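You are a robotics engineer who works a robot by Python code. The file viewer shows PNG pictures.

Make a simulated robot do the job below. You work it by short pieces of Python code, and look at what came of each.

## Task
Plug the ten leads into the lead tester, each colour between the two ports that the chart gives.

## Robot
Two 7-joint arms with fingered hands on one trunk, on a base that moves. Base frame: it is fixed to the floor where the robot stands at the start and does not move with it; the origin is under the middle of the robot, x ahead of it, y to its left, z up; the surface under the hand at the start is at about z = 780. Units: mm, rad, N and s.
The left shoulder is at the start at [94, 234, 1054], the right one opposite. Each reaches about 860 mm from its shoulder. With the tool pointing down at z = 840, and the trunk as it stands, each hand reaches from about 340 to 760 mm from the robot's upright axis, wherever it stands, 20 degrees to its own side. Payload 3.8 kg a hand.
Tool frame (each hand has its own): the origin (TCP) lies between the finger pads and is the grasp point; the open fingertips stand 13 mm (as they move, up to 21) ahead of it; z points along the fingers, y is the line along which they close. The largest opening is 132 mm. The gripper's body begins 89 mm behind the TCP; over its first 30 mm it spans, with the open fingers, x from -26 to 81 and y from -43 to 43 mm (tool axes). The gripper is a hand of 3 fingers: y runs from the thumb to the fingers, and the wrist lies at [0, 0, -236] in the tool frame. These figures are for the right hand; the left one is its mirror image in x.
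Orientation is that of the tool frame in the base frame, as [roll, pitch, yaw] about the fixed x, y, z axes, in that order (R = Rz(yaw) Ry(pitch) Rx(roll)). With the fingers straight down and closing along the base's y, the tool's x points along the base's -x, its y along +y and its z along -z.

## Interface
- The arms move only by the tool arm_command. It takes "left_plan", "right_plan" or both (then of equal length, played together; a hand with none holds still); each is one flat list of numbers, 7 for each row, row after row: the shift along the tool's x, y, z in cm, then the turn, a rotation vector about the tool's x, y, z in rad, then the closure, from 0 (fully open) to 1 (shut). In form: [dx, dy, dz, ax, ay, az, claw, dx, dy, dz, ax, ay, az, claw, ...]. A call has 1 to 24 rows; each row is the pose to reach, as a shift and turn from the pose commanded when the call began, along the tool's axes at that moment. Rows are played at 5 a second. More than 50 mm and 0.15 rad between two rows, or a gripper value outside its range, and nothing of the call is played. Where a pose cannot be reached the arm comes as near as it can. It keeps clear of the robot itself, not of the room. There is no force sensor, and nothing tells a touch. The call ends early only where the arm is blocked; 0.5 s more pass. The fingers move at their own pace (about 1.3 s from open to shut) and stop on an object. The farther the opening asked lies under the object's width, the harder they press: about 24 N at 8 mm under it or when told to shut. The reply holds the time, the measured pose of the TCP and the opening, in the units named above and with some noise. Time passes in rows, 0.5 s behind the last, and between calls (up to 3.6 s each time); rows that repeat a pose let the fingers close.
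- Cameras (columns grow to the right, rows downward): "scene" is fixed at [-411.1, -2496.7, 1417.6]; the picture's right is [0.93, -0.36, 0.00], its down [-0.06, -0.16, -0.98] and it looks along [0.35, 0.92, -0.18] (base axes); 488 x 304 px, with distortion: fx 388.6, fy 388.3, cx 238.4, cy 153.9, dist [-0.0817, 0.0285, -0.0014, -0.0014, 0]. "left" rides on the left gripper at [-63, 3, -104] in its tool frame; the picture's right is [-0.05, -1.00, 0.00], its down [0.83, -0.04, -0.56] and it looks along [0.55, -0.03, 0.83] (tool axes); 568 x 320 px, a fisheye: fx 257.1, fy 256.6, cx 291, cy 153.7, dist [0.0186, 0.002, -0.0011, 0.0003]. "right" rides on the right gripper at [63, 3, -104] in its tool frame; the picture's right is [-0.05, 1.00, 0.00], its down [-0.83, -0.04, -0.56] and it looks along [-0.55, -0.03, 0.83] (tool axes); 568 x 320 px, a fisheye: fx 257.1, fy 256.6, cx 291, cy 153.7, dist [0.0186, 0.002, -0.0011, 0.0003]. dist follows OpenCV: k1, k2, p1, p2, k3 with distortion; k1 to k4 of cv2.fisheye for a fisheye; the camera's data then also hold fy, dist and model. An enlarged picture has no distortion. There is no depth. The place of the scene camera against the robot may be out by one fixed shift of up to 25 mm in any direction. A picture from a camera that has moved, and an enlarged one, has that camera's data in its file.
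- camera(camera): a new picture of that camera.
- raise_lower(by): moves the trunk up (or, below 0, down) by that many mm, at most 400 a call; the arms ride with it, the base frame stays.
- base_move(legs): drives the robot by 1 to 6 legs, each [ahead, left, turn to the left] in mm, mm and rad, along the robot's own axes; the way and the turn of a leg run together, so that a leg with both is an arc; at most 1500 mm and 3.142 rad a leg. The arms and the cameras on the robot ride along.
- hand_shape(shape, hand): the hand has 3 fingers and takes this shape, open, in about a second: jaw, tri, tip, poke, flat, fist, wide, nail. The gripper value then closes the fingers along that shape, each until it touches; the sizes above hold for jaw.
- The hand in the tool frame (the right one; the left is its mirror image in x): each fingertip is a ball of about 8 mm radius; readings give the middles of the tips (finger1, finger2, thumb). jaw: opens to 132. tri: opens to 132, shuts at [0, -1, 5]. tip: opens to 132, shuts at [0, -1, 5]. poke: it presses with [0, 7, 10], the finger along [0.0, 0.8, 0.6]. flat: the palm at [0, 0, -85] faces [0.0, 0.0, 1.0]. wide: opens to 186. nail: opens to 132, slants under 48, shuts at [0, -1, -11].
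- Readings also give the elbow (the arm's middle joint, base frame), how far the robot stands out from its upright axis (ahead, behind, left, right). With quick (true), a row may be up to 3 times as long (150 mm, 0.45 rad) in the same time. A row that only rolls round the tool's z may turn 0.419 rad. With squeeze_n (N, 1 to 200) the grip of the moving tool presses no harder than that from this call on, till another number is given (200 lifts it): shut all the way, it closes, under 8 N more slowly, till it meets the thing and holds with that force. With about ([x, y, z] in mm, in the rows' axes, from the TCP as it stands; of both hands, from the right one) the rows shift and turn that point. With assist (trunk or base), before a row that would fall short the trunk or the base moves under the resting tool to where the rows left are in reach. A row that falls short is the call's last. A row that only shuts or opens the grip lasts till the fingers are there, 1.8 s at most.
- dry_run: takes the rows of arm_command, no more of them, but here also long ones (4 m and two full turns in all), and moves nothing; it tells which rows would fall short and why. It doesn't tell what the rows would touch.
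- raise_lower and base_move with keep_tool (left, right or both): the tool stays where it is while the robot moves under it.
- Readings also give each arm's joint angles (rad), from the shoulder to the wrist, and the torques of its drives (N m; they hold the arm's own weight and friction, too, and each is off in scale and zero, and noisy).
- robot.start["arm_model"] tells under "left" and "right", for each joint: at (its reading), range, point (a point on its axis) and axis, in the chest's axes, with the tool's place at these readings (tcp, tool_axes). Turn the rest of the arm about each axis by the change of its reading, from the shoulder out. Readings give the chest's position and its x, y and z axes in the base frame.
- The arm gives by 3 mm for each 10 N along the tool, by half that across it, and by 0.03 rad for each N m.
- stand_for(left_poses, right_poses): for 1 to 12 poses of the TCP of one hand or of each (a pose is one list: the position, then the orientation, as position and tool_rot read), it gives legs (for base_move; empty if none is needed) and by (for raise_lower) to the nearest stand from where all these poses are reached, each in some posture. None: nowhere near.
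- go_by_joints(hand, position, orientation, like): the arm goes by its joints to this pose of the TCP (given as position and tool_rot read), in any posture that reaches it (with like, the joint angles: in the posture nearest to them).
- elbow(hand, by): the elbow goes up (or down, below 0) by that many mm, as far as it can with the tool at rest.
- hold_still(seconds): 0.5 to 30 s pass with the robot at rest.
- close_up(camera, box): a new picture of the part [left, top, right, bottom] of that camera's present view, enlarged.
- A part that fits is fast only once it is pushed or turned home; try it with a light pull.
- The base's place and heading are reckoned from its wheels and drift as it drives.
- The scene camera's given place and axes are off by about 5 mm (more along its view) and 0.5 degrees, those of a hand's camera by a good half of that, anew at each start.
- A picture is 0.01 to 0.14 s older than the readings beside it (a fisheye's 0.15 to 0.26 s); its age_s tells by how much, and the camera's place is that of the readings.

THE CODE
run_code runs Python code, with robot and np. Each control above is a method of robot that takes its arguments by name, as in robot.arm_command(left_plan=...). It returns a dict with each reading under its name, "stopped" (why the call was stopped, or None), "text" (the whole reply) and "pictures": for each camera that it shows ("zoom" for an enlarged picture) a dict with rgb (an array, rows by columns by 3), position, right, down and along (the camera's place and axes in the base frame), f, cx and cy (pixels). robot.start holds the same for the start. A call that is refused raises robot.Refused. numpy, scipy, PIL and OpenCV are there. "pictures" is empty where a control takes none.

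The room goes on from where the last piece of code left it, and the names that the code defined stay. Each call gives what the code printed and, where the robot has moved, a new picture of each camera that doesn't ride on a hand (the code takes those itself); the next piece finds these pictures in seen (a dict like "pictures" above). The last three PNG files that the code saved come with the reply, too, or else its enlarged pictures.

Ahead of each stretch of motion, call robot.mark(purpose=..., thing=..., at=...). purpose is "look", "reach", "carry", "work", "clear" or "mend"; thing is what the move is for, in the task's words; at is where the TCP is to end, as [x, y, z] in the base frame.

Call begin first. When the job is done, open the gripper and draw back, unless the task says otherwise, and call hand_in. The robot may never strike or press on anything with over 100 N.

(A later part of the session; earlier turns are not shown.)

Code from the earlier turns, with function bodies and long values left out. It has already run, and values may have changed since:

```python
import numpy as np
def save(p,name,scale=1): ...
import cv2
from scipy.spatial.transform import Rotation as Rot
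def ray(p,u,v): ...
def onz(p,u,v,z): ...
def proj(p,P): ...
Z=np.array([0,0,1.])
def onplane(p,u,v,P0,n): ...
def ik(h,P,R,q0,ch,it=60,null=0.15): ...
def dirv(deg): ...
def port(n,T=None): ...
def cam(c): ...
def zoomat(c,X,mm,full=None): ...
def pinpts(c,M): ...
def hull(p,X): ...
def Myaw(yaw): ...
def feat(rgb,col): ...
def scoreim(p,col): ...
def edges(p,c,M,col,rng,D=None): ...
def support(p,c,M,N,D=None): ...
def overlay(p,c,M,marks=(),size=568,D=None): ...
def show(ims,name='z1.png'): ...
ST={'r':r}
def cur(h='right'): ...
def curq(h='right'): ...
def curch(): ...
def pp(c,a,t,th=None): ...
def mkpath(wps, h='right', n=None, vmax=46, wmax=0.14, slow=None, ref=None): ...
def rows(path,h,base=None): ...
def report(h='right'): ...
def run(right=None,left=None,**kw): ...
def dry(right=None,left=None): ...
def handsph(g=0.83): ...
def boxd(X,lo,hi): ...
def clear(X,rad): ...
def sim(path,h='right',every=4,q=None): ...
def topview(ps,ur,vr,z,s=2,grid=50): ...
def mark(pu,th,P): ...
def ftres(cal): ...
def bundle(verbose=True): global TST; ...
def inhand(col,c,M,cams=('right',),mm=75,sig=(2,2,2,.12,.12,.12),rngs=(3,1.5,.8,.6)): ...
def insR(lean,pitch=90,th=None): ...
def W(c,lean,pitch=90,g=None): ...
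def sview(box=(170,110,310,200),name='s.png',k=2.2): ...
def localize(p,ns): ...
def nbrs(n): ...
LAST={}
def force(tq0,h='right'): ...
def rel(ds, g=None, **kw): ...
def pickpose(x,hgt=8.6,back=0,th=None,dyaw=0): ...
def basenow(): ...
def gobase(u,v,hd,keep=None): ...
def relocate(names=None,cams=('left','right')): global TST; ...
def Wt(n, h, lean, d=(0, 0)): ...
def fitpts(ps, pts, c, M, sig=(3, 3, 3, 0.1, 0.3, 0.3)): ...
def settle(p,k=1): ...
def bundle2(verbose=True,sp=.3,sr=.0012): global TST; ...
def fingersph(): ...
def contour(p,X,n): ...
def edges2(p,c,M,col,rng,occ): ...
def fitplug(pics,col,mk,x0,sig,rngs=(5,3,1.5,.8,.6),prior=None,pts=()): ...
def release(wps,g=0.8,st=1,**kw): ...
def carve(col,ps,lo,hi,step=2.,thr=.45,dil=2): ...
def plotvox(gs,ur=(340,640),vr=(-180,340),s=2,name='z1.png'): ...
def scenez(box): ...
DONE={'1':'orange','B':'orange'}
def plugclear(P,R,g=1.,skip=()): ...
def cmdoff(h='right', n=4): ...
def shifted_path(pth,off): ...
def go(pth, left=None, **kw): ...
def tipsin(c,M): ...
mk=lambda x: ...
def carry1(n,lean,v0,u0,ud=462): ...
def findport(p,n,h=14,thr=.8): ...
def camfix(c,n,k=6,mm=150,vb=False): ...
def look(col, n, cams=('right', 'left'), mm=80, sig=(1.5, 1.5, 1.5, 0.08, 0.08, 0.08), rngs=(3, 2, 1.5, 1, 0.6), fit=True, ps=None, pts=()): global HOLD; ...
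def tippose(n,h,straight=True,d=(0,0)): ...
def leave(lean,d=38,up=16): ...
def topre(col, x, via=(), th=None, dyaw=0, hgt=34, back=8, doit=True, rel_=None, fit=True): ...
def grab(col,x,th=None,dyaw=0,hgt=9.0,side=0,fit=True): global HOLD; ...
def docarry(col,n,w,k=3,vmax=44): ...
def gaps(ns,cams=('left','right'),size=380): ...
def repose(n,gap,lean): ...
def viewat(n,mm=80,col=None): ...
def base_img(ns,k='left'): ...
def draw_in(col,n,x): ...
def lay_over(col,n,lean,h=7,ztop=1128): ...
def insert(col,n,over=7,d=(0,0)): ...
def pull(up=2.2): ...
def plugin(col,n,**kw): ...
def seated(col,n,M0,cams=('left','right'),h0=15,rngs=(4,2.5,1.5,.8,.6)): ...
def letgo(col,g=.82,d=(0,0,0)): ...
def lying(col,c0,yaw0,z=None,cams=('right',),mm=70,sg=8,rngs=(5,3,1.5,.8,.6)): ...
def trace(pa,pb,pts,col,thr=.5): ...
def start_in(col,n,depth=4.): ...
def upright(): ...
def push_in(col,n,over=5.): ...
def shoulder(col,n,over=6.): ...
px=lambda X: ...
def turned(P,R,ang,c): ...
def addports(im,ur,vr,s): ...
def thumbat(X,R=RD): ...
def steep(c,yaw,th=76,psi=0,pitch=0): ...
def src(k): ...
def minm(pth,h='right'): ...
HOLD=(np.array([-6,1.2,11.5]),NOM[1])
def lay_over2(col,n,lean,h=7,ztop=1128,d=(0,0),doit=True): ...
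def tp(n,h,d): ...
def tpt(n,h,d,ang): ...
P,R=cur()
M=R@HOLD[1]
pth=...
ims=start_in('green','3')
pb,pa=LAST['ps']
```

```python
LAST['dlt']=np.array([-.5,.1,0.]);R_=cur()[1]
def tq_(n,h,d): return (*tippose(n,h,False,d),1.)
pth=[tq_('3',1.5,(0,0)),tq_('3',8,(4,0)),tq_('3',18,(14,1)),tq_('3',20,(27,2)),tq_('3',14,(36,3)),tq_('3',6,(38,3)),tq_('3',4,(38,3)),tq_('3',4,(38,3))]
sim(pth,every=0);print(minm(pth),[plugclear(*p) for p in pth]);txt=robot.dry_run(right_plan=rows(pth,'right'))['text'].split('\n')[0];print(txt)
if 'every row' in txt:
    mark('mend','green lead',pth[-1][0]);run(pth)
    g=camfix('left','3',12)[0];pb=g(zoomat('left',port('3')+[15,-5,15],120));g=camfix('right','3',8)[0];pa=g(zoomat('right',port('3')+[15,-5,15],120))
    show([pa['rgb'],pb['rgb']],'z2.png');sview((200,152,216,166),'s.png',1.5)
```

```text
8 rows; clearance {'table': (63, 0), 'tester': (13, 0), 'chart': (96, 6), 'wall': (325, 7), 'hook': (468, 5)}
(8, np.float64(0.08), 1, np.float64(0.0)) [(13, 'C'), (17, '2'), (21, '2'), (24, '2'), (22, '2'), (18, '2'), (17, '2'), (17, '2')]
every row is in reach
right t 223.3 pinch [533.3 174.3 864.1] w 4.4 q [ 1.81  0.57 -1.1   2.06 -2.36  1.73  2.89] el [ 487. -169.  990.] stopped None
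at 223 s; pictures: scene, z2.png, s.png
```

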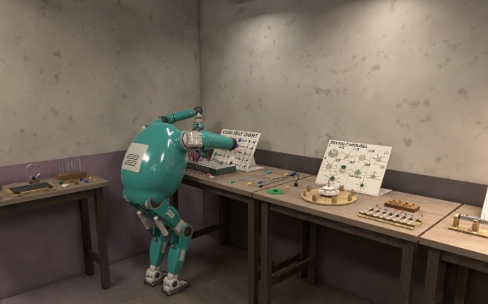

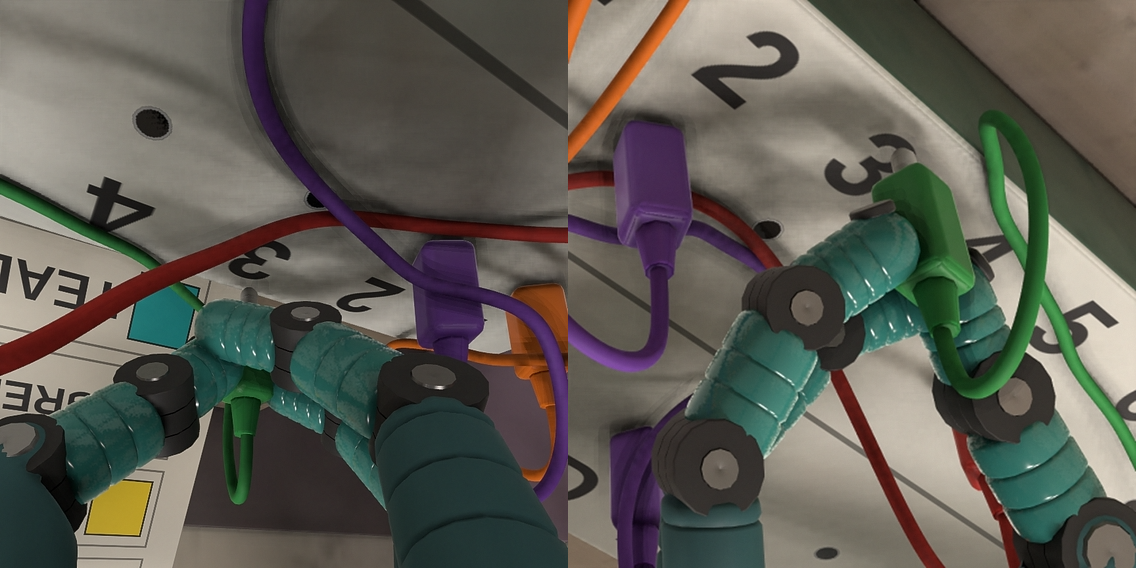

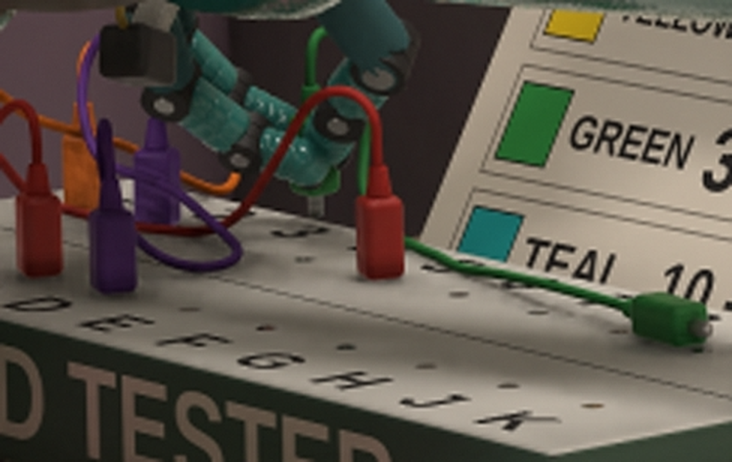

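```python
p0=port('3')
print('from left view:');trace(pb,pa,[(140,208),(160,222),(180,242),(198,262),(272,380),(300,440),(330,500)],'red');trace(pb,pa,[(135,233),(160,247),(185,260)],'purple')
print('from right view:');trace(pa,pb,[(30,345),(100,305),(170,270),(230,247),(290,227),(350,220),(400,224)],'red');trace(pa,pb,[(255,50),(275,130),(310,180),(350,220),(400,260)],'purple')
P,R=cur();print([np.round(P+R@np.array(t)-port('3')) for t in ST['r']['right_fingertips']])
```

```text
from left view:
red (140, 208) [array([-3., 17.,  2.])]
red (160, 222) [array([-3., 11.,  3.])]
red (180, 242) []
red (198, 262) [array([-2., -1.,  8.])]
red (272, 380) [array([ -4., -26.,  27.])]
red (300, 440) [array([ -6., -37.,  37.])]
red (330, 500) [array([ -7., -47.,  47.])]
purple (135, 233) [array([-3., 21., 13.])]
purple (160, 247) [array([-4., 11.,  9.])]
purple (185, 260) [array([-5., -0.,  6.])]
from right view:
red (30, 345) [array([ -8., -56.,  55.]), array([ 10., -56.,  48.])]
red (100, 305) [array([ -8., -48.,  47.])]
red (170, 270) [array([ -6., -37.,  36.])]
red (230, 247) [array([ -4., -25.,  26.])]
red (290, 227) []
red (350, 220) [array([-1.,  8.,  4.])]
red (400, 224) []
purple (255, 50) []
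purple (275, 130) []
purple (310, 180) []
purple (350, 220) [array([-4.,  5.,  8.])]
purple (400, 260) [array([-3., 22., 12.])]
[array([ 26., -13.,  24.]), array([36., 16., 34.]), array([ 36., -10.,  31.])]
at 223 s; pictures: none, as the robot has not moved
```

```python
pth=[tq_('3',2.5,(35,-5)),tq_('3',1.2,(28,-11)),tq_('3',1,(19,-12)),tq_('3',1,(10,-12)),tq_('3',1,(2,-11)),tq_('3',1,(-3,-8)),tq_('3',1.2,(-3,-3)),tq_('3',1.5,(-.5,0))]+[tq_('3',1.5,(0,0))]*2
print(minm(pth),[plugclear(*p) for p in pth]);run(pth)
ims=look('green','3',sig=(1,1,1,.06,.06,.06),mm=80);show(ims);pa,pb=LAST['ps'];show([pa['rgb'],pb['rgb']],'z2.png');sview((200,152,216,166),'s.png',1.5)
```

```text
(10, np.float64(0.07), 5, np.float64(0.0)) [(21, '2'), (23, '5'), (19, '5'), (17, '5'), (13, 'C'), (9, 'C'), (10, 'C'), (12, 'C'), (13, 'C'), (13, 'C')]
right t 225.4 pinch [495.8 174.  865. ] w 4.4 q [ 1.82  0.52 -1.12  2.15 -2.35  1.82  2.99] el [ 487. -147.  990.] stopped None
green 3 loc [(2, [-0.8, -0.7, 0.2]), (4, [-2.0, -0.1, -0.4])] d [-0.  -0.6  1.2] [ 1.   1.8 -0.5] (94, 96) tip-port [0.6 1.9 3.1] tilt [1.9 0.4] hold [-3.6  4.6 11.8] [0.58 0.06 0.81]
at 225 s; pictures: scene, z1.png, z2.png, s.png
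```

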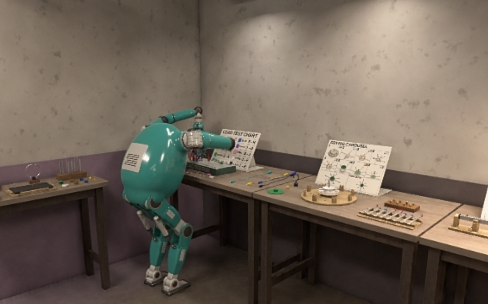

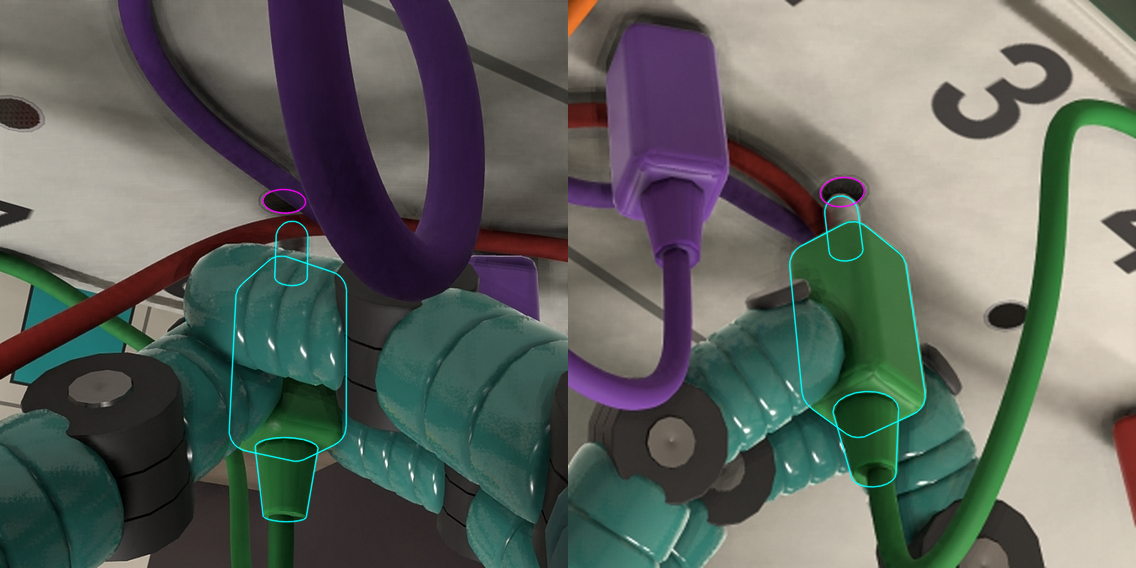

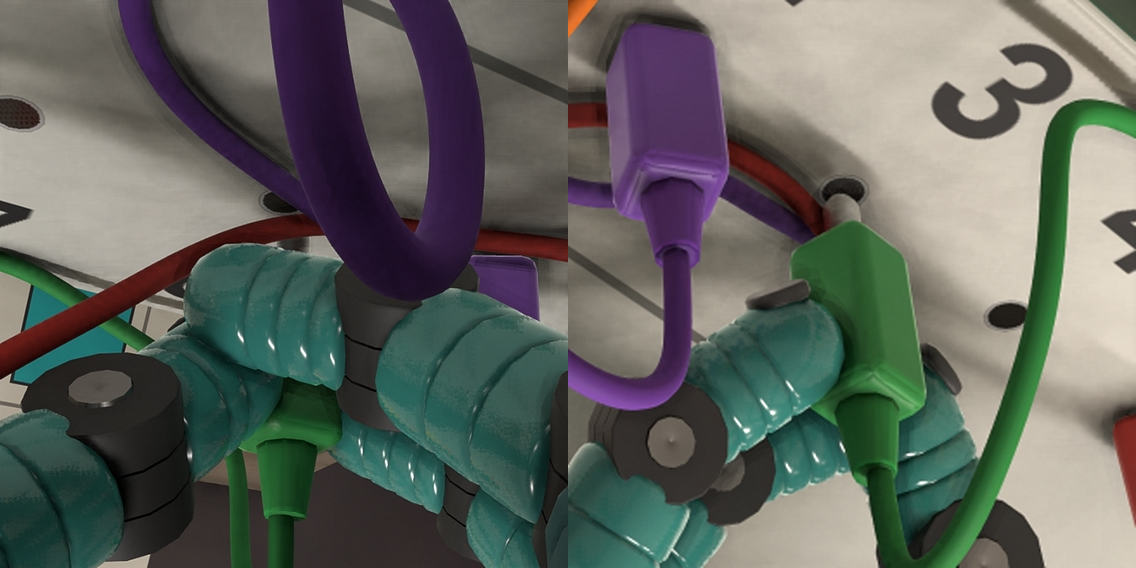

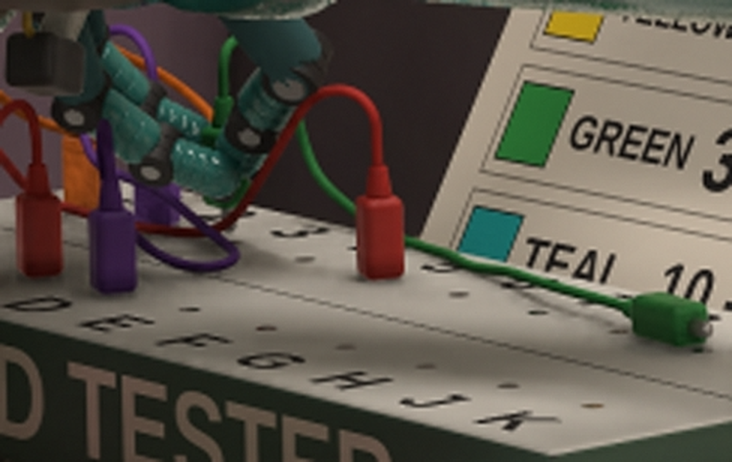

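```python
print(ST['r']['left_fingertips'],cur('left'),curq('left'),ST['r'].get('left_hand shape'))
print([k for k in ST['r'].keys()])
pl=cam('left');save(pl,'z1.png',2)
print(robot.start['arm_model']['left']['range'])
```

```text
[[-12.6, 73.4, 5.2], [12.5, 73.6, 4.8], [0.9, -74.6, 4.5]] (array([583.03853781, 339.12061781, 954.        ]), array([[-0.73818159, -0.6717777 , -0.06166571],
       [-0.66973224,  0.7407483 , -0.05244694],
       [ 0.08091146,  0.00258415, -0.99671794]])) [ 2.044  1.103 -1.115  1.354 -1.388  1.852 -0.22 ] None
['stopped', 'text', 'time', 'left_position', 'left_tool_rot', 'left_width', 'left_shape', 'left_fingertips', 'left_joint angles', 'left_joint torques', 'left_elbow', 'right_position', 'right_tool_rot', 'right_width', 'right_shape', 'right_fingertips', 'right_joint angles', 'right_joint torques', 'right_elbow', "right joints allow a turn about the tool's z of", 'trunk travel left (down, up)', 'robot x, y, heading', 'stands out', 'chest position', 'chest axes', 'pictures']
[[-1.15192, 2.96706], [-0.40143, 2.56563], [-2.56563, 2.56563], [0.03491, 2.51327], [-2.86234, 2.86234], [-2.00713, 2.00713], [-3.00197, 3.00197]]
at 225 s; pictures: z1.png
```

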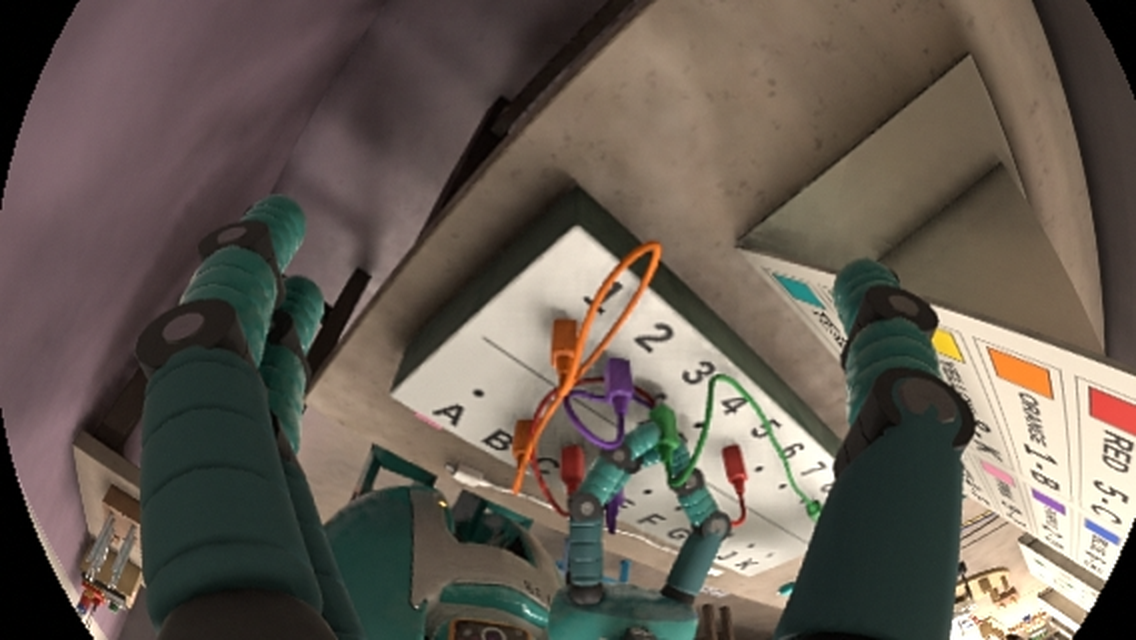

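```python
PL,RL=cur('left');print(ST['r']['left_shape'])
for (u,v),x0 in(((903,303),-11),((935,400),-13),((225,238),-22),((183,326),-24)):
    X=onplane(pl,u/2,v/2,PL+RL[:,0]*x0,RL[:,0]);print(np.round(RL.T@(X-PL),1))
def Lthumb(X,az,roll=0,tilt=0):
    # left hand open, thumb tip centre at X, fingers toward azimuth az; roll raises the fingers, tilt leans the wrist toward the camera side
    y=dirv(az);R=np.stack([np.cross(y,-Z),y,-Z],1)@Rot.from_euler('xy',[-roll,tilt],degrees=True).as_matrix()
    return np.array(X,float)-R@np.array([.5,-74.6,4.5]),R
ch=curch()
for az in(20,35,50,65,80):
    for roll,tilt in((0,0),(10,0),(-10,0),(0,-15),(0,15)):
        P_,R_=Lthumb(port('3')+[-7,20,8.5],az,roll,tilt);q,e,m,pts=ik('left',P_,R_,curq('left'),ch)
        print(az,roll,tilt,np.round(q,2),'e%.0f m%.2f'%(e,m),'el',np.round(pts[3]),'wrist',np.round(P_-R_[:,2]*236),'fing',np.round(P_+R_@[0,74,5]),'cam',np.round(P_+R_@[-63,3,-104]))
```

```text
jaw
[-11.  -74.6 -16.9]
[-13.  -61.1 -49.9]
[-22.   67.7 -20.5]
[-24.   53.8 -52. ]
20 0 0 [ 2.15  0.98 -1.53  1.66 -1.38  1.42 -1.82] e0 m0.58 el [ 369.  450. 1118.] wrist [ 559.  222. 1080.] fing [628. 247. 839.] cam [583. 164. 948.]
20 10 0 [ 2.17  1.02 -1.51  1.83 -1.55  1.41 -1.65] e0 m0.60 el [ 361.  459. 1127.] wrist [ 518.  207. 1089.] fing [626. 246. 865.] cam [564. 157. 960.]
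20 -10 0 [ 2.14  0.92 -1.58  1.48 -1.2   1.46 -1.97] e0 m0.55 el [ 379.  435. 1111.] wrist [ 597.  236. 1063.] fing [626. 246. 813.] cam [600. 170. 933.]
20 0 -15 [ 1.84  1.11 -1.15  1.78 -1.47  1.37 -1.86] e0 m0.64 el [ 337.  502. 1058.] wrist [ 537.  280. 1072.] fing [628. 247. 839.] cam [573. 192. 961.]
20 0 15 [ 2.33  0.78 -1.78  1.5  -1.28  1.52 -1.82] e0 m0.49 el [ 393.  382. 1153.] wrist [ 580.  163. 1072.] fing [628. 247. 839.] cam [592. 139. 928.]
35 0 0 [ 2.14  1.04 -1.52  1.71 -1.39  1.42 -1.56] e0 m0.58 el [ 358.  466. 1119.] wrist [ 550.  239. 1080.] fing [610. 281. 839.] cam [588. 189. 948.]
35 10 0 [ 2.2   1.05 -1.56  1.85 -1.53  1.42 -1.4 ] e0 m0.58 el [ 356.  464. 1135.] wrist [ 515.  214. 1089.] fing [609. 280. 865.] cam [572. 178. 960.]
35 -10 0 [ 2.09  1.01 -1.53  1.56 -1.23  1.44 -1.72] e0 m0.57 el [ 364.  462. 1105.] wrist [ 583.  262. 1063.] fing [608. 280. 813.] cam [603. 199. 933.]
35 0 -15 [ 1.8   1.17 -1.12  1.88 -1.54  1.36 -1.56] e0 m0.64 el [ 321.  518. 1057.] wrist [ 514.  290. 1072.] fing [610. 281. 839.] cam [571. 214. 961.]
35 0 15 [ 2.32  0.83 -1.8   1.5  -1.23  1.52 -1.62] e0 m0.48 el [ 387.  397. 1153.] wrist [ 585.  188. 1072.] fing [610. 282. 839.] cam [603. 168. 928.]
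50 0 0 [ 2.12  1.1  -1.52  1.78 -1.39  1.42 -1.3 ] e0 m0.59 el [ 347.  481. 1119.] wrist [ 537.  253. 1080.] fing [584. 310. 839.] cam [587. 215. 948.]
50 10 0 [ 2.23  1.07 -1.6   1.88 -1.51  1.44 -1.14] e0 m0.57 el [ 350.  468. 1143.] wrist [ 509.  221. 1089.] fing [583. 309. 865.] cam [574. 200. 960.]
50 -10 0 [ 2.03  1.1  -1.45  1.66 -1.27  1.42 -1.44] e0 m0.59 el [ 346.  488. 1097.] wrist [ 563.  285. 1063.] fing [583. 308. 813.] cam [598. 229. 933.]
50 0 -15 [ 1.78  1.23 -1.11  1.98 -1.61  1.36 -1.25] e0 m0.53 el [ 307.  530. 1061.] wrist [ 489.  293. 1072.] fing [584. 310. 839.] cam [564. 235. 961.]
50 0 15 [ 2.31  0.89 -1.8   1.53 -1.18  1.52 -1.4 ] e0 m0.48 el [ 379.  416. 1152.] wrist [ 584.  213. 1072.] fing [584. 310. 839.] cam [607. 199. 928.]
65 0 0 [ 2.11  1.15 -1.5   1.85 -1.4   1.42 -1.02] e0 m0.59 el [ 334.  495. 1120.] wrist [ 520.  264. 1080.] fing [552. 331. 839.] cam [579. 240. 948.]
65 10 0 [ 2.25  1.09 -1.63  1.91 -1.47  1.46 -0.88] e0 m0.55 el [ 345.  472. 1149.] wrist [ 502.  225. 1089.] fing [551. 329. 865.] cam [570. 222. 960.]
65 -10 0 [ 1.95  1.18 -1.36  1.78 -1.32  1.41 -1.15] e0 m0.60 el [ 326.  511. 1088.] wrist [ 537.  301. 1063.] fing [551. 329. 813.] cam [586. 256. 933.]
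65 0 -15 [ 1.79  1.28 -1.14  2.08 -1.67  1.37 -0.92] e0 m0.43 el [ 296.  538. 1069.] wrist [ 464.  290. 1072.] fing [552. 331. 839.] cam [551. 253. 961.]
65 0 15 [ 2.28  0.96 -1.78  1.58 -1.15  1.52 -1.16] e0 m0.49 el [ 368.  438. 1149.] wrist [ 577.  238. 1072.] fing [551. 331. 839.] cam [602. 229. 928.]
80 0 0 [ 2.1   1.2  -1.49  1.93 -1.41  1.42 -0.72] e0 m0.58 el [ 323.  507. 1120.] wrist [ 502.  270. 1080.] fing [515. 343. 839.] cam [564. 262. 948.]
80 10 0 [ 2.27  1.11 -1.66  1.95 -1.43  1.47 -0.62] e0 m0.54 el [ 340.  476. 1154.] wrist [ 494.  228. 1089.] fing [514. 341. 865.] cam [561. 242. 960.]
80 -10 0 [ 1.87  1.25 -1.27  1.9  -1.37  1.4  -0.84] e0 m0.61 el [ 306.  529. 1079.] wrist [ 509.  310. 1063.] fing [514. 341. 813.] cam [567. 279. 933.]
80 0 -15 [ 1.85  1.31 -1.21  2.18 -1.71  1.38 -0.57] e0 m0.34 el [ 292.  540. 1082.] wrist [ 440.  281. 1072.] fing [515. 343. 839.] cam [535. 267. 961.]
80 0 15 [ 2.25  1.05 -1.74  1.66 -1.13  1.5  -0.91] e0 m0.50 el [ 355.  461. 1144.] wrist [ 563.  259. 1072.] fing [514. 343. 839.] cam [590. 258. 928.]
at 225 s; pictures: none, as the robot has not moved
```

```python
def leftsph():
    S=[]
    def seg(a,b,ra,rb,n): S.extend([(*(np.array(a)+(np.array(b)-np.array(a))*k),ra+(rb-ra)*k) for k in np.linspace(0,1,n)])
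    for x in(12,-12): seg((x,73.5,5),(x,70,-19),8,10.5,4);seg((x,70,-19),(x,55,-51),10,13,4);seg((x,55,-51),(x,32,-90),13,15,4)
    seg((0,-74.6,4.5),(0,-74,-18),8,11,4);seg((0,-74,-18),(0,-61,-50),10,13.5,4);seg((0,-61,-50),(0,-32,-90),13,15,4)
    for yy in(-18,18): seg((0,yy,-110),(0,yy,-125),30,30,2)
    seg((0,0,-140),(0,0,-236),36,42,5);seg((-40,0,-118),(-66,3,-110),12,22,3);S.append((0,45,-120,18))
    return np.array(S)
LS=leftsph()
def hh(PR,PLl,g=.9):
    S=handsph(g);S=np.vstack([S,[0,45,-120,18]]);X=S[:,:3]@PR[1].T+PR[0];Y=LS[:,:3]@PLl[1].T+PLl[0]
    D=np.linalg.norm(X[:,None]-Y[None],axis=2)-S[:,3][:,None]-LS[:,3][None];i,j=np.unravel_index(D.argmin(),D.shape);return round(D.min(),1),int(i),int(j)
def lclear(PLl,skip=()):
    Y=LS[:,:3]@PLl[1].T+PLl[0];o=(99,None)
    for n in DONE:
        if n in skip: continue
        q=port(n);h=Y[:,2]-q[2];d=np.hypot(Y[:,0]-q[0],Y[:,1]-q[1])
        e=np.minimum(np.hypot(np.maximum(d-9,0),np.maximum(h-29,0)),np.hypot(np.maximum(d-4.5,0),np.maximum(h-39,0)))-LS[:,3]
        if e.min()<o[0]: o=(round(e.min(),1),n)
    return o,{k:round(v) for k,v in clear(Y,LS[:,3]).items() if k in('tester','chart','table')}
P,R=cur();M=R@HOLD[1];print('t face',np.degrees(np.arctan2(M[1,2],M[0,2]))%360)
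for az in(35,50):
  for d in((7,20),(0,20),(-8,20),(-14,20)):
    L=Lthumb(port('3')+[*d,8.5],az);print(az,d,lclear(L),[(a,hh(tpt('3',2,(0,0),a),L),hh(tpt('3',-9.6,(0,0),a),L)[0]) for a in(60,75,90)],hh(tpt('3',12,(18,-22),55),L))
print([(a,plugclear(*tpt('3',-9.6,(0,0),a)),plugclear(*tpt('3',-9.6,(0,0),a)[:2],.82)) for a in(60,75,90)],plugclear(*tpt('3',12,(18,-22),55)))
```

```text
t face 177.5682763775965
35 (7, 20) ((np.float64(3.5), '2'), {'table': 51, 'tester': 0, 'chart': 56}) [(60, (np.float64(5.6), 12, 27), np.float64(6.1)), (75, (np.float64(6.3), 24, 27), np.float64(7.7)), (90, (np.float64(1.9), 24, 27), np.float64(3.4))] (np.float64(20.9), 12, 27)
35 (0, 20) ((np.float64(2.2), '2'), {'table': 51, 'tester': 0, 'chart': 58}) [(60, (np.float64(1.1), 12, 27), np.float64(1.5)), (75, (np.float64(3.7), 12, 27), np.float64(4.1)), (90, (np.float64(6.0), 12, 27), np.float64(6.5))] (np.float64(21.0), 12, 29)
35 (-8, 20) ((np.float64(3.4), '2'), {'table': 51, 'tester': 0, 'chart': 61}) [(60, (np.float64(-1.9), 12, 27), np.float64(-1.5)), (75, (np.float64(0.9), 12, 27), np.float64(1.4)), (90, (np.float64(3.7), 12, 27), np.float64(4.2))] (np.float64(22.6), 12, 29)
35 (-14, 20) ((np.float64(5.8), '2'), {'table': 51, 'tester': 0, 'chart': 62}) [(60, (np.float64(-1.9), 12, 27), np.float64(-1.5)), (75, (np.float64(0.9), 12, 27), np.float64(1.4)), (90, (np.float64(3.8), 12, 27), np.float64(4.3))] (np.float64(24.6), 12, 29)
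50 (7, 20) ((np.float64(3.3), '2'), {'table': 51, 'tester': 0, 'chart': 58}) [(60, (np.float64(5.7), 12, 27), np.float64(6.2)), (75, (np.float64(6.5), 24, 27), np.float64(7.8)), (90, (np.float64(2.1), 24, 27), np.float64(3.5))] (np.float64(21.1), 12, 27)
50 (0, 20) ((np.float64(2.0), '2'), {'table': 51, 'tester': 0, 'chart': 65}) [(60, (np.float64(1.2), 12, 27), np.float64(1.6)), (75, (np.float64(3.8), 12, 27), np.float64(4.3)), (90, (np.float64(6.2), 12, 27), np.float64(6.7))] (np.float64(21.8), 12, 27)
50 (-8, 20) ((np.float64(3.2), '2'), {'table': 51, 'tester': 0, 'chart': 72}) [(60, (np.float64(-1.7), 12, 27), np.float64(-1.4)), (75, (np.float64(1.1), 12, 27), np.float64(1.6)), (90, (np.float64(3.9), 12, 27), np.float64(4.4))] (np.float64(23.8), 12, 29)
50 (-14, 20) ((np.float64(5.7), '2'), {'table': 51, 'tester': 0, 'chart': 77}) [(60, (np.float64(-1.7), 12, 27), np.float64(-1.3)), (75, (np.float64(1.1), 12, 27), np.float64(1.5)), (90, (np.float64(4.0), 12, 27), np.float64(4.5))] (np.float64(25.9), 12, 29)
[(60, (23, '2'), (23, '2')), (75, (20, '5'), (20, '5')), (90, (12, '5'), (12, '5'))] (20, '5')
at 225 s; pictures: none, as the robot has not moved
```

```python
AZ=45
wl=[(*Lthumb(port('3')+[20,32,85],AZ+15),0.),(*Lthumb(port('3')+[9,21,36],AZ),0.)]
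pl_=mkpath(wl,'left',ref=np.array([0,-74.6,4.5]),slow=5);N=len(pl_)
wr=[tpt('3',8,(10,-5),15),tpt('3',12,(19,-18),45),tpt('3',12,(20,-22),60)]
pr_=mkpath(wr,n=N-1);pr_=settle(pr_,3);pl_=settle(pl_,2)
print(N,minm(pl_,'left'),minm(pr_));print([hh(a,b)[0] for a,b in zip(pr_,pl_)]);print([lclear(b) for b in pl_[::2]]);print([plugclear(*a) for a in pr_])
txt=robot.dry_run(right_plan=rows(pr_,'right'),left_plan=rows(pl_,'left'))['text'].split('\n')[0];print(txt)
```

```text
14 (16, np.float64(0.27), 0, np.float64(0.0)) (16, np.float64(0.13), 0, np.float64(0.0))
[np.float64(162.1), np.float64(146.1), np.float64(130.3), np.float64(116.0), np.float64(102.7), np.float64(90.3), np.float64(78.5), np.float64(67.4), np.float64(56.9), np.float64(47.0), np.float64(34.2), np.float64(25.5), np.float64(23.4), np.float64(21.8), np.float64(21.8), np.float64(21.8)]
[((99, None), {'table': 161, 'tester': 133, 'chart': 86}), ((99, None), {'table': 159, 'tester': 119, 'chart': 93}), ((np.float64(94.5), '1'), {'table': 155, 'tester': 107, 'chart': 105}), ((np.float64(73.6), '2'), {'table': 148, 'tester': 97, 'chart': 118}), ((np.float64(53.0), '2'), {'table': 137, 'tester': 86, 'chart': 100}), ((np.float64(28.2), '2'), {'table': 113, 'tester': 63, 'chart': 82}), ((np.float64(10.5), '2'), {'table': 84, 'tester': 34, 'chart': 69}), ((np.float64(7.9), '2'), {'table': 78, 'tester': 28, 'chart': 67})]
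[(14, '2'), (17, '2'), (20, '2'), (24, '2'), (27, '2'), (30, '2'), (34, '2'), (33, '5'), (29, '5'), (25, '5'), (21, '5'), (19, '5'), (18, '5'), (18, '5'), (18, '5'), (18, '5')]
every row is in reach
at 225 s; pictures: scene
```

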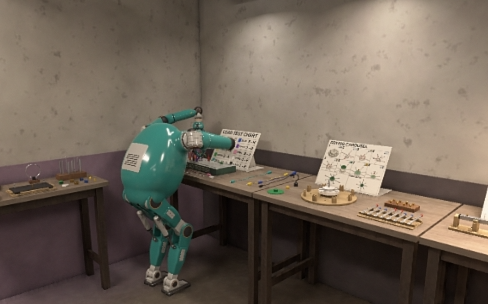

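```python
mark('mend','green lead',pr_[-1][0]);run(pr_,pl_)
def lview(n,mm=110,c=(0,5,15)):
    g,no,e=camfix('left',n,8);p0_=zoomat('left',port(n)+c,mm);p=g(p0_);PL,RL=cur('left');X=PL+RL@np.array(ST['r']['left_fingertips'][2])
    A=lambda p:np.stack([p['right'],p['down'],p['along']],1);dl=p['position']+A(p)@A(p0_).T@(X-p0_['position'])-X
    LAST['ldlt']=dl;print('left thumb - port',np.round(X+dl-port(n),1),'dlt',np.round(dl,1),no)
    im=p['rgb'].copy();uv=proj(p,X+dl);r_=8/np.linalg.norm(X+dl-p['position'])*p['f'];cv2.circle(im,(int(uv[0]),int(uv[1])),int(r_),(255,255,0),1)
    uv=proj(p,port(n));cv2.circle(im,(int(uv[0]),int(uv[1])),8,(255,0,255),1)
    return p,im
pb,im=lview('3',130);g=camfix('right','3',8)[0];pa=g(zoomat('right',port('3')+[10,0,15],130));show([pa['rgb'],im]);sview((195,140,225,170),'s.png',1.5)
```

```text
right t 229.3 pinch [519.1 151.7 874.6] w 4.4 q [ 1.69  0.91 -0.95  1.99 -1.7   1.17  1.54] el [ 475. -284. 1004.] stopped None
left t 229.3 pinch [562.5 247.1 868.7] w 131.9 q [ 1.95  1.02 -1.18  1.66 -1.5   1.67 -1.42] el [ 359.  473. 1078.] stopped None
left thumb - port [10.5 22.7 36.5] dlt [ 0.7 -0.1 -0.9] 1
at 229 s; pictures: scene, z1.png, s.png
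```

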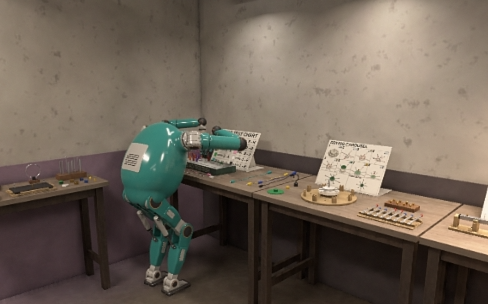

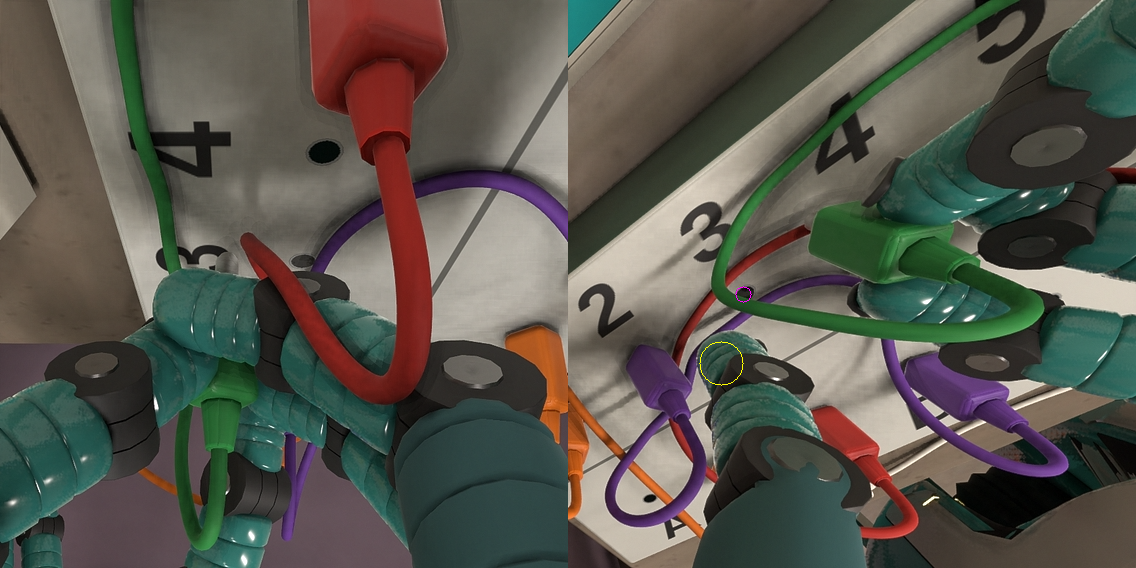

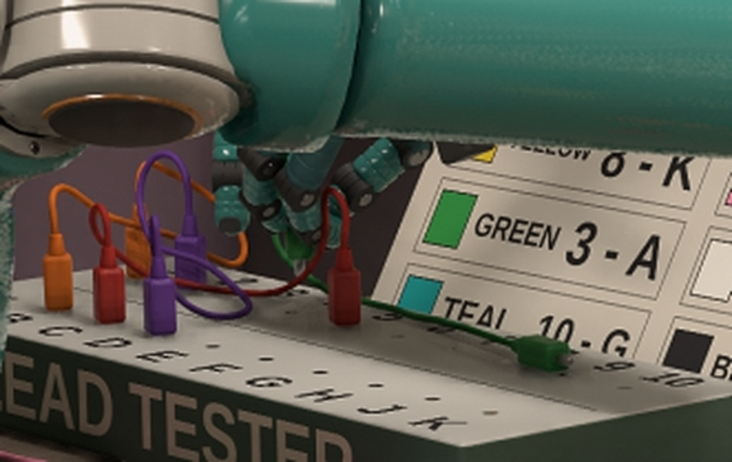

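```python
p0=port('3')
for nm,pts in(('red',[(112,358),(120,333),(140,300),(165,272),(200,245),(232,232)]),('purple',[(140,340),(165,324),(200,298),(240,281),(280,278)]),('green',[(152,275),(160,240),(190,195),(250,135)])):
    print(nm,[[np.round(onz(pb,u,v,p0[2]+h)-p0)[:2].tolist() for h in(1.7,8)] for u,v in pts])
trace(pb,pa,[(200,245),(232,232)],'red');trace(pb,pa,[(165,324),(200,298),(240,281)],'purple');trace(pb,pa,[(152,275),(160,240),(175,305),(230,318),(300,328)],'green')
P,R=cur();print(P+R@(HOLD[0]+HOLD[1][:,0]*23.45)-p0)
```

```text
red [[[-8.0, 31.0], [-3.0, 31.0]], [[0.0, 23.0], [5.0, 23.0]], [[8.0, 11.0], [13.0, 12.0]], [[12.0, -0.0], [17.0, 1.0]], [[14.0, -13.0], [18.0, -11.0]], [[11.0, -23.0], [15.0, -20.0]]]
purple [[[-8.0, 19.0], [-3.0, 19.0]], [[-8.0, 8.0], [-2.0, 9.0]], [[-6.0, -6.0], [-1.0, -4.0]], [[-9.0, -19.0], [-4.0, -17.0]], [[-18.0, -30.0], [-12.0, -27.0]]]
green [[[14.0, 4.0], [19.0, 5.0]], [[25.0, -4.0], [28.0, -2.0]], [[32.0, -17.0], [35.0, -15.0]], [[36.0, -37.0], [40.0, -33.0]]]
red (200, 245) [array([ 15., -13.,   4.])]
red (232, 232) [array([ 15., -20.,   8.])]
purple (165, 324) []
purple (200, 298) [array([-5., -5.,  3.])]
purple (240, 281) [array([ -5., -17.,   6.])]
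green (152, 275) []
green (160, 240) [array([70., 16., 77.])]
green (175, 305) [array([32., 12., 45.]), array([22.,  9., 32.])]
green (230, 318) [array([31.,  7., 58.]), array([19.,  2., 45.])]
green (300, 328) [array([29.,  0., 68.]), array([21., -3., 62.])]
[ 19.36241451 -22.52589768  12.40317508]
at 229 s; pictures: none, as the robot has not moved
```

```python
def lt(n,d,az=None): return (*Lthumb(port(n)+np.array(d,float)-LAST['ldlt'],AZ if az is None else az),0.)
pl_=[lt('3',d) for d in((12,23,28),(13,23.5,17),(13,23.5,10),(12,23,8.6),(7,21,8.4),(0,20,8.4),(-7,21,8.4),(-12,22,8.4),(-13,22,8.4),(-13,22,8.4))]
tql=np.array(ST['r']['left_joint torques'])
mark('work','green lead',pl_[-1][0]);run(None,pl_);print('F',force(tql,'left'))
pb,im=lview('3',110);g=camfix('right','3',8)[0];pa=g(zoomat('right',port('3')+[10,0,15],130));show([pa['rgb'],im])
```

```text
left t 231.5 pinch [538.7 245.3 840.9] w 131.9 q [ 1.88  1.05 -1.18  1.78 -1.52  1.62 -1.36] el [ 351.  484. 1063.] stopped None
F [ 0.5 -0.1  0.7]
left thumb - port [-14.   21.2  10.4] dlt [0. 0. 0.] 0
at 232 s; pictures: scene, z1.png
```

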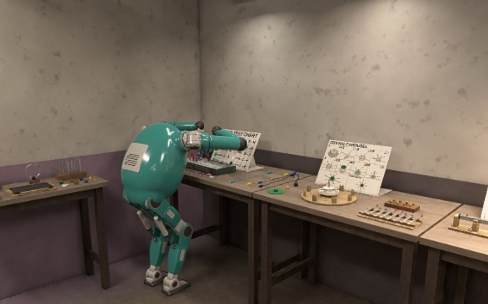

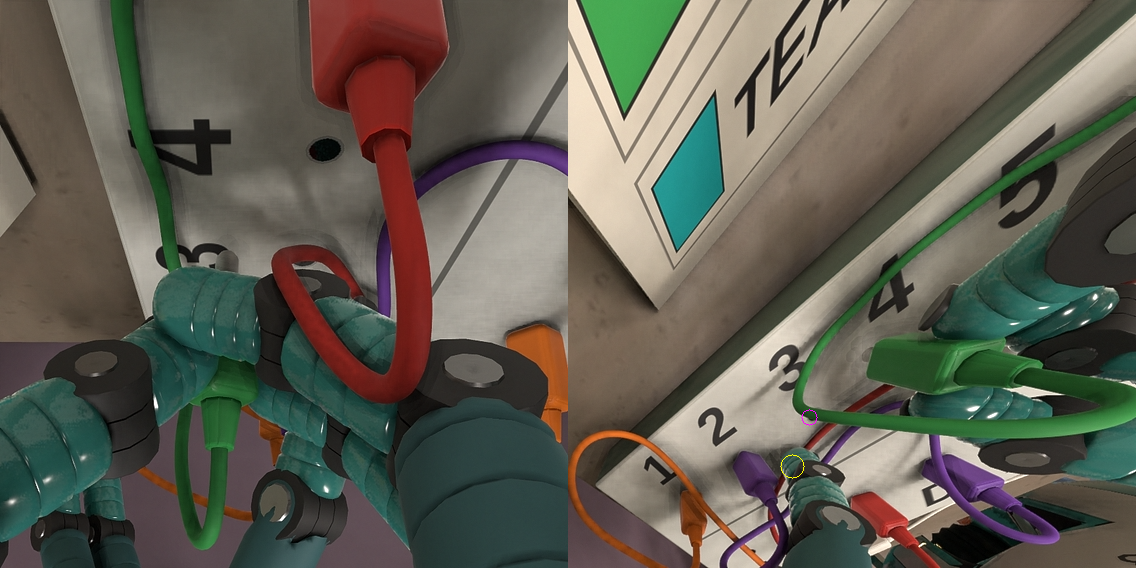

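```python
L=cur('left')
pth=[tpt('3',9,(19,-17),5),tpt('3',4,(17,-8),12),tpt('3',1.5,(12,-2),18),tpt('3',1,(5,0),22),tpt('3',1,(-1,0),22),tpt('3',1.5,(0,0),22),tpt('3',1.5,(0,0),22),tpt('3',1.5,(0,0),22)]
print([hh(a,L)[0] for a in pth],[plugclear(*a) for a in pth],minm(pth))
txt=robot.dry_run(right_plan=rows(pth,'right'))['text'].split('\n')[0];print(txt)
if 'every row' in txt:
    mark('work','green lead',tpt('3',-9.6,(0,0),22)[0]);run(pth)
    ims=look('green','3',sig=(1,1,1,.06,.06,.06),mm=70);show(ims);pa,pb=LAST['ps'];show([pa['rgb'],pb['rgb']],'z2.png')
```

```text
[np.float64(23.5), np.float64(15.2), np.float64(8.2), np.float64(4.1), np.float64(2.9), np.float64(3.0), np.float64(3.0), np.float64(3.0)] [(18, '5'), (19, '5'), (19, '5'), (20, '5'), (22, '5'), (22, '5'), (22, '5'), (22, '5')] (8, np.float64(0.59), 0, np.float64(0.0))
every row is in reach
right t 233.2 pinch [499.5 177.3 863.5] w 4.4 q [ 1.7   0.79 -0.95  1.78 -1.48  1.23  1.03] el [ 484. -249.  991.] stopped None
green 3 loc [(2, [-0.5, -1.4, -1.0]), (0, [0.0, 0.0, 0.0])] d [-2.1  2.7 -0.2] [-2.1 -0.7 -1.3] (83, 90) tip-port [ 0.6 -0.8  2.3] tilt [-1.6 -0.5] hold [-3.7  2.1  9.5] [0.58 0.09 0.81]
at 233 s; pictures: scene, z1.png, z2.png
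```

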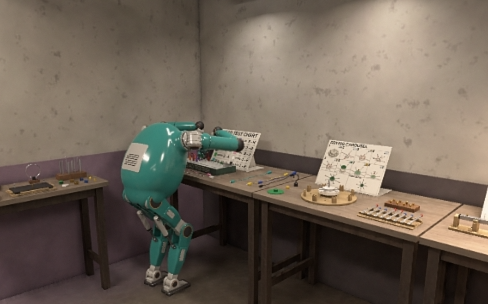

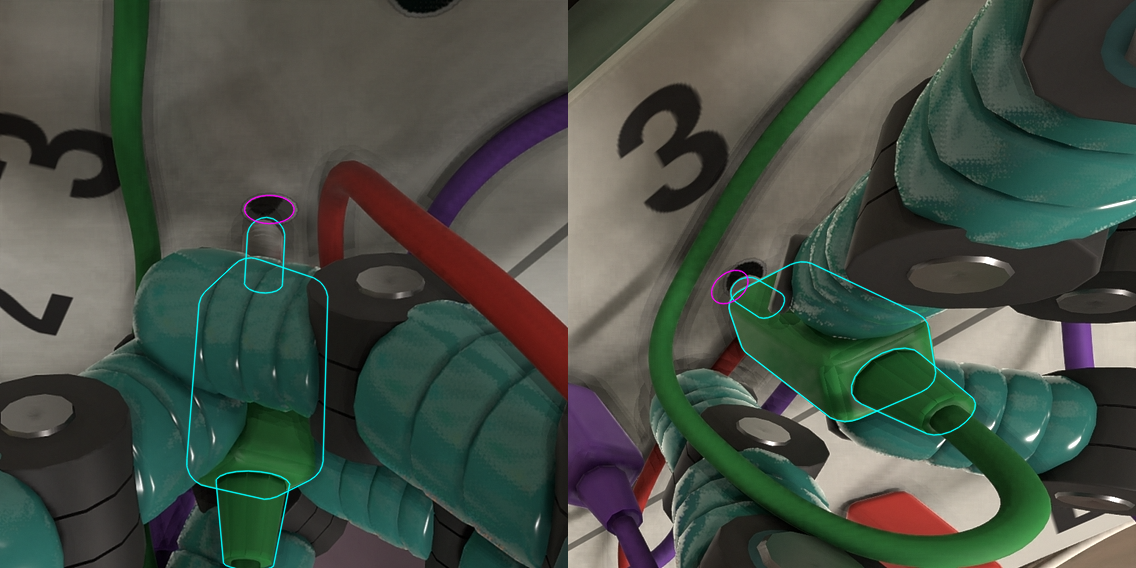

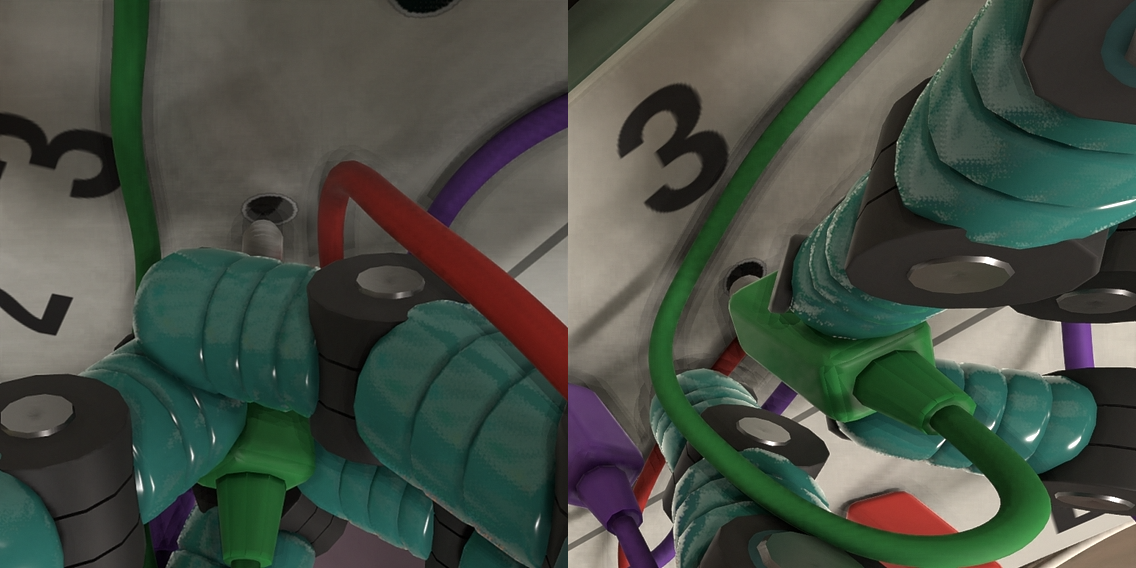

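```python
def shiftcam(p,obs):
    # obs: (3D point,u,v): move the camera across its rays so that they meet the points
    A=np.eye(3)*.02;b=np.zeros(3)
    for X,u,v in obs: d=ray(p,u,v);d=d/np.linalg.norm(d);N=np.eye(3)-np.outer(d,d);A+=N;b+=N@(X-p['position'])
    s=np.linalg.solve(A,b);print('cam shift',np.round(s,1));q=dict(p);q['position']=p['position']+s;return q
pb=shiftcam(pb,[(port('3'),178,276.5)])
ims=look('green','3',sig=(2,2,2,.06,.06,.06),ps=[pa,pb])
P,R=cur();M=R@HOLD[1];print('t face',np.degrees(np.arctan2(M[1,2],M[0,2]))%360)
for k,p in enumerate((pa,pb)):
    X=np.array([port('3')+Z*1.7+M[:,1]*a*6.95+M[:,2]*b*6.95 for a,b in((1,1),(1,-1),(-1,-1),(-1,1))]);cv2.polylines(ims[k],[np.round(proj(p,X)).astype(np.int32)],True,(255,255,0),1)
show(ims)
print([np.round(onz(pa,u,v,p0[2]+1.7)-p0,1)[:2].tolist() for u,v in((331,255),(331,220),(335,190),(347,176))],[np.round(onz(pb,u,v,p0[2]+1.7)-p0,1)[:2].tolist() for u,v in((158,362),(170,348))])
```

```text
cam shift [-0.3  3.  -0.6]
green 3 loc [] d [ 0.9 -1.  -2.8] [-0.4  0.5  0.9] (89, 93) tip-port [0.4 2.2 1.4] tilt [-0.6 -0.2] hold [-5.5  1.6 11.9] [0.58 0.07 0.81]
t face 262.375717046918
[[-11.5, 4.9], [-7.8, -3.2], [-5.3, -9.6], [-5.4, -12.9]] [[-13.9, 10.5], [-12.5, 7.4]]
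at 233 s; pictures: z1.png
```

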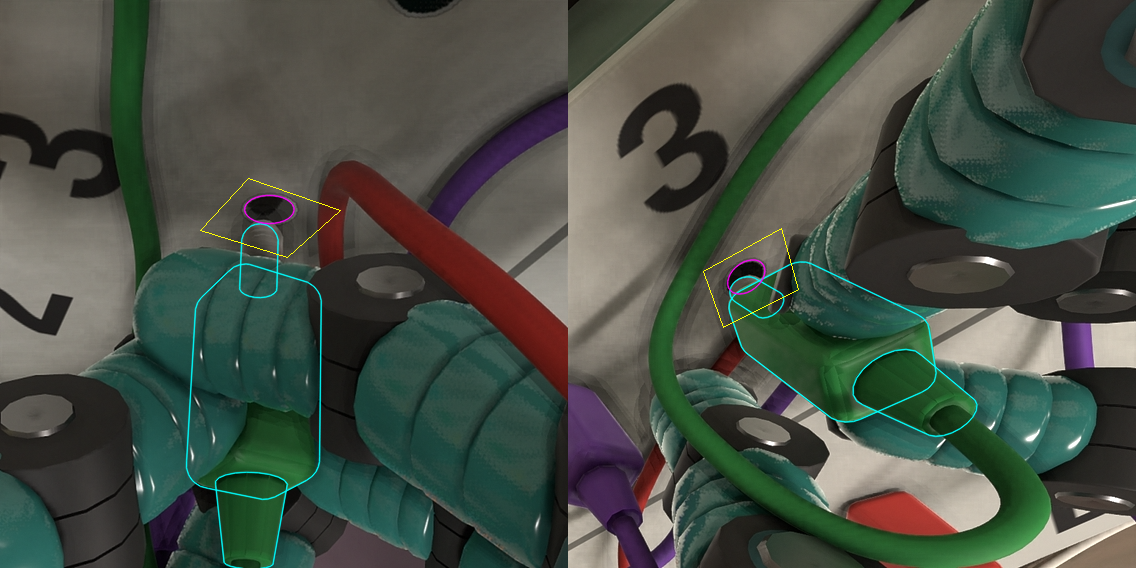

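```python
PL,RL=cur('left');d=np.array([-14,-1.5,-.8])
pl_=[(PL+d*k,RL,0.) for k in(.3,.7,1,1,1)]
pr_=[tpt('3',1.4,(0,1.2*(1-k)),10*k) for k in(.3,.7,1,1,1)]
print([hh(a,b)[0] for a,b in zip(pr_,pl_)],lclear(pl_[-1]),plugclear(*tpt('3',-9.6,(0,0),10)),hh(tpt('3',-9.6,(0,0),10),pl_[-1]))
run(pr_,pl_)
def foot(ims,ps,n):
    P,R=cur();M=R@HOLD[1];print('t face',np.degrees(np.arctan2(M[1,2],M[0,2]))%360)
    for im,p in zip(ims,ps):
        X=np.array([port(n)+Z*1.7+M[:,1]*a*6.95+M[:,2]*b*6.95 for a,b in((1,1),(1,-1),(-1,-1),(-1,1))]);cv2.polylines(im,[np.round(proj(p,X)).astype(np.int32)],True,(255,255,0),1)
    return ims
ims=look('green','3',fit=False,mm=70);pa,pb=LAST['ps'];show(foot(ims,(pa,pb),'3'));show([pa['rgb'],pb['rgb']],'z2.png')
```

```text
[np.float64(4.8), np.float64(7.4), np.float64(10.0), np.float64(10.0), np.float64(10.0)] ((np.float64(13.7), '2'), {'table': 51, 'tester': 2, 'chart': 88}) (10, '5') (np.float64(10.8), 12, 26)
right t 234.4 pinch [501.2 175.7 861.6] w 4.4 q [ 1.72  0.75 -0.94  1.68 -1.39  1.31  0.8 ] el [ 483. -236.  986.] stopped None
left t 234.4 pinch [523.8 244.  838.9] w 131.9 q [ 1.87  1.08 -1.17  1.84 -1.52  1.62 -1.32] el [ 347.  492. 1063.] stopped None
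green 3 loc [(3, [0.2, -0.7, -1.5]), (0, [0.0, 0.0, 0.0])] d [0. 0. 0.] [0. 0. 0.] None tip-port [ 2.7  1.  -0.7] tilt [ 0. -0.] hold [-5.5  1.6 11.9] [0.58 0.07 0.81]
t face 271.9918066395301
at 234 s; pictures: scene, z1.png, z2.png
```

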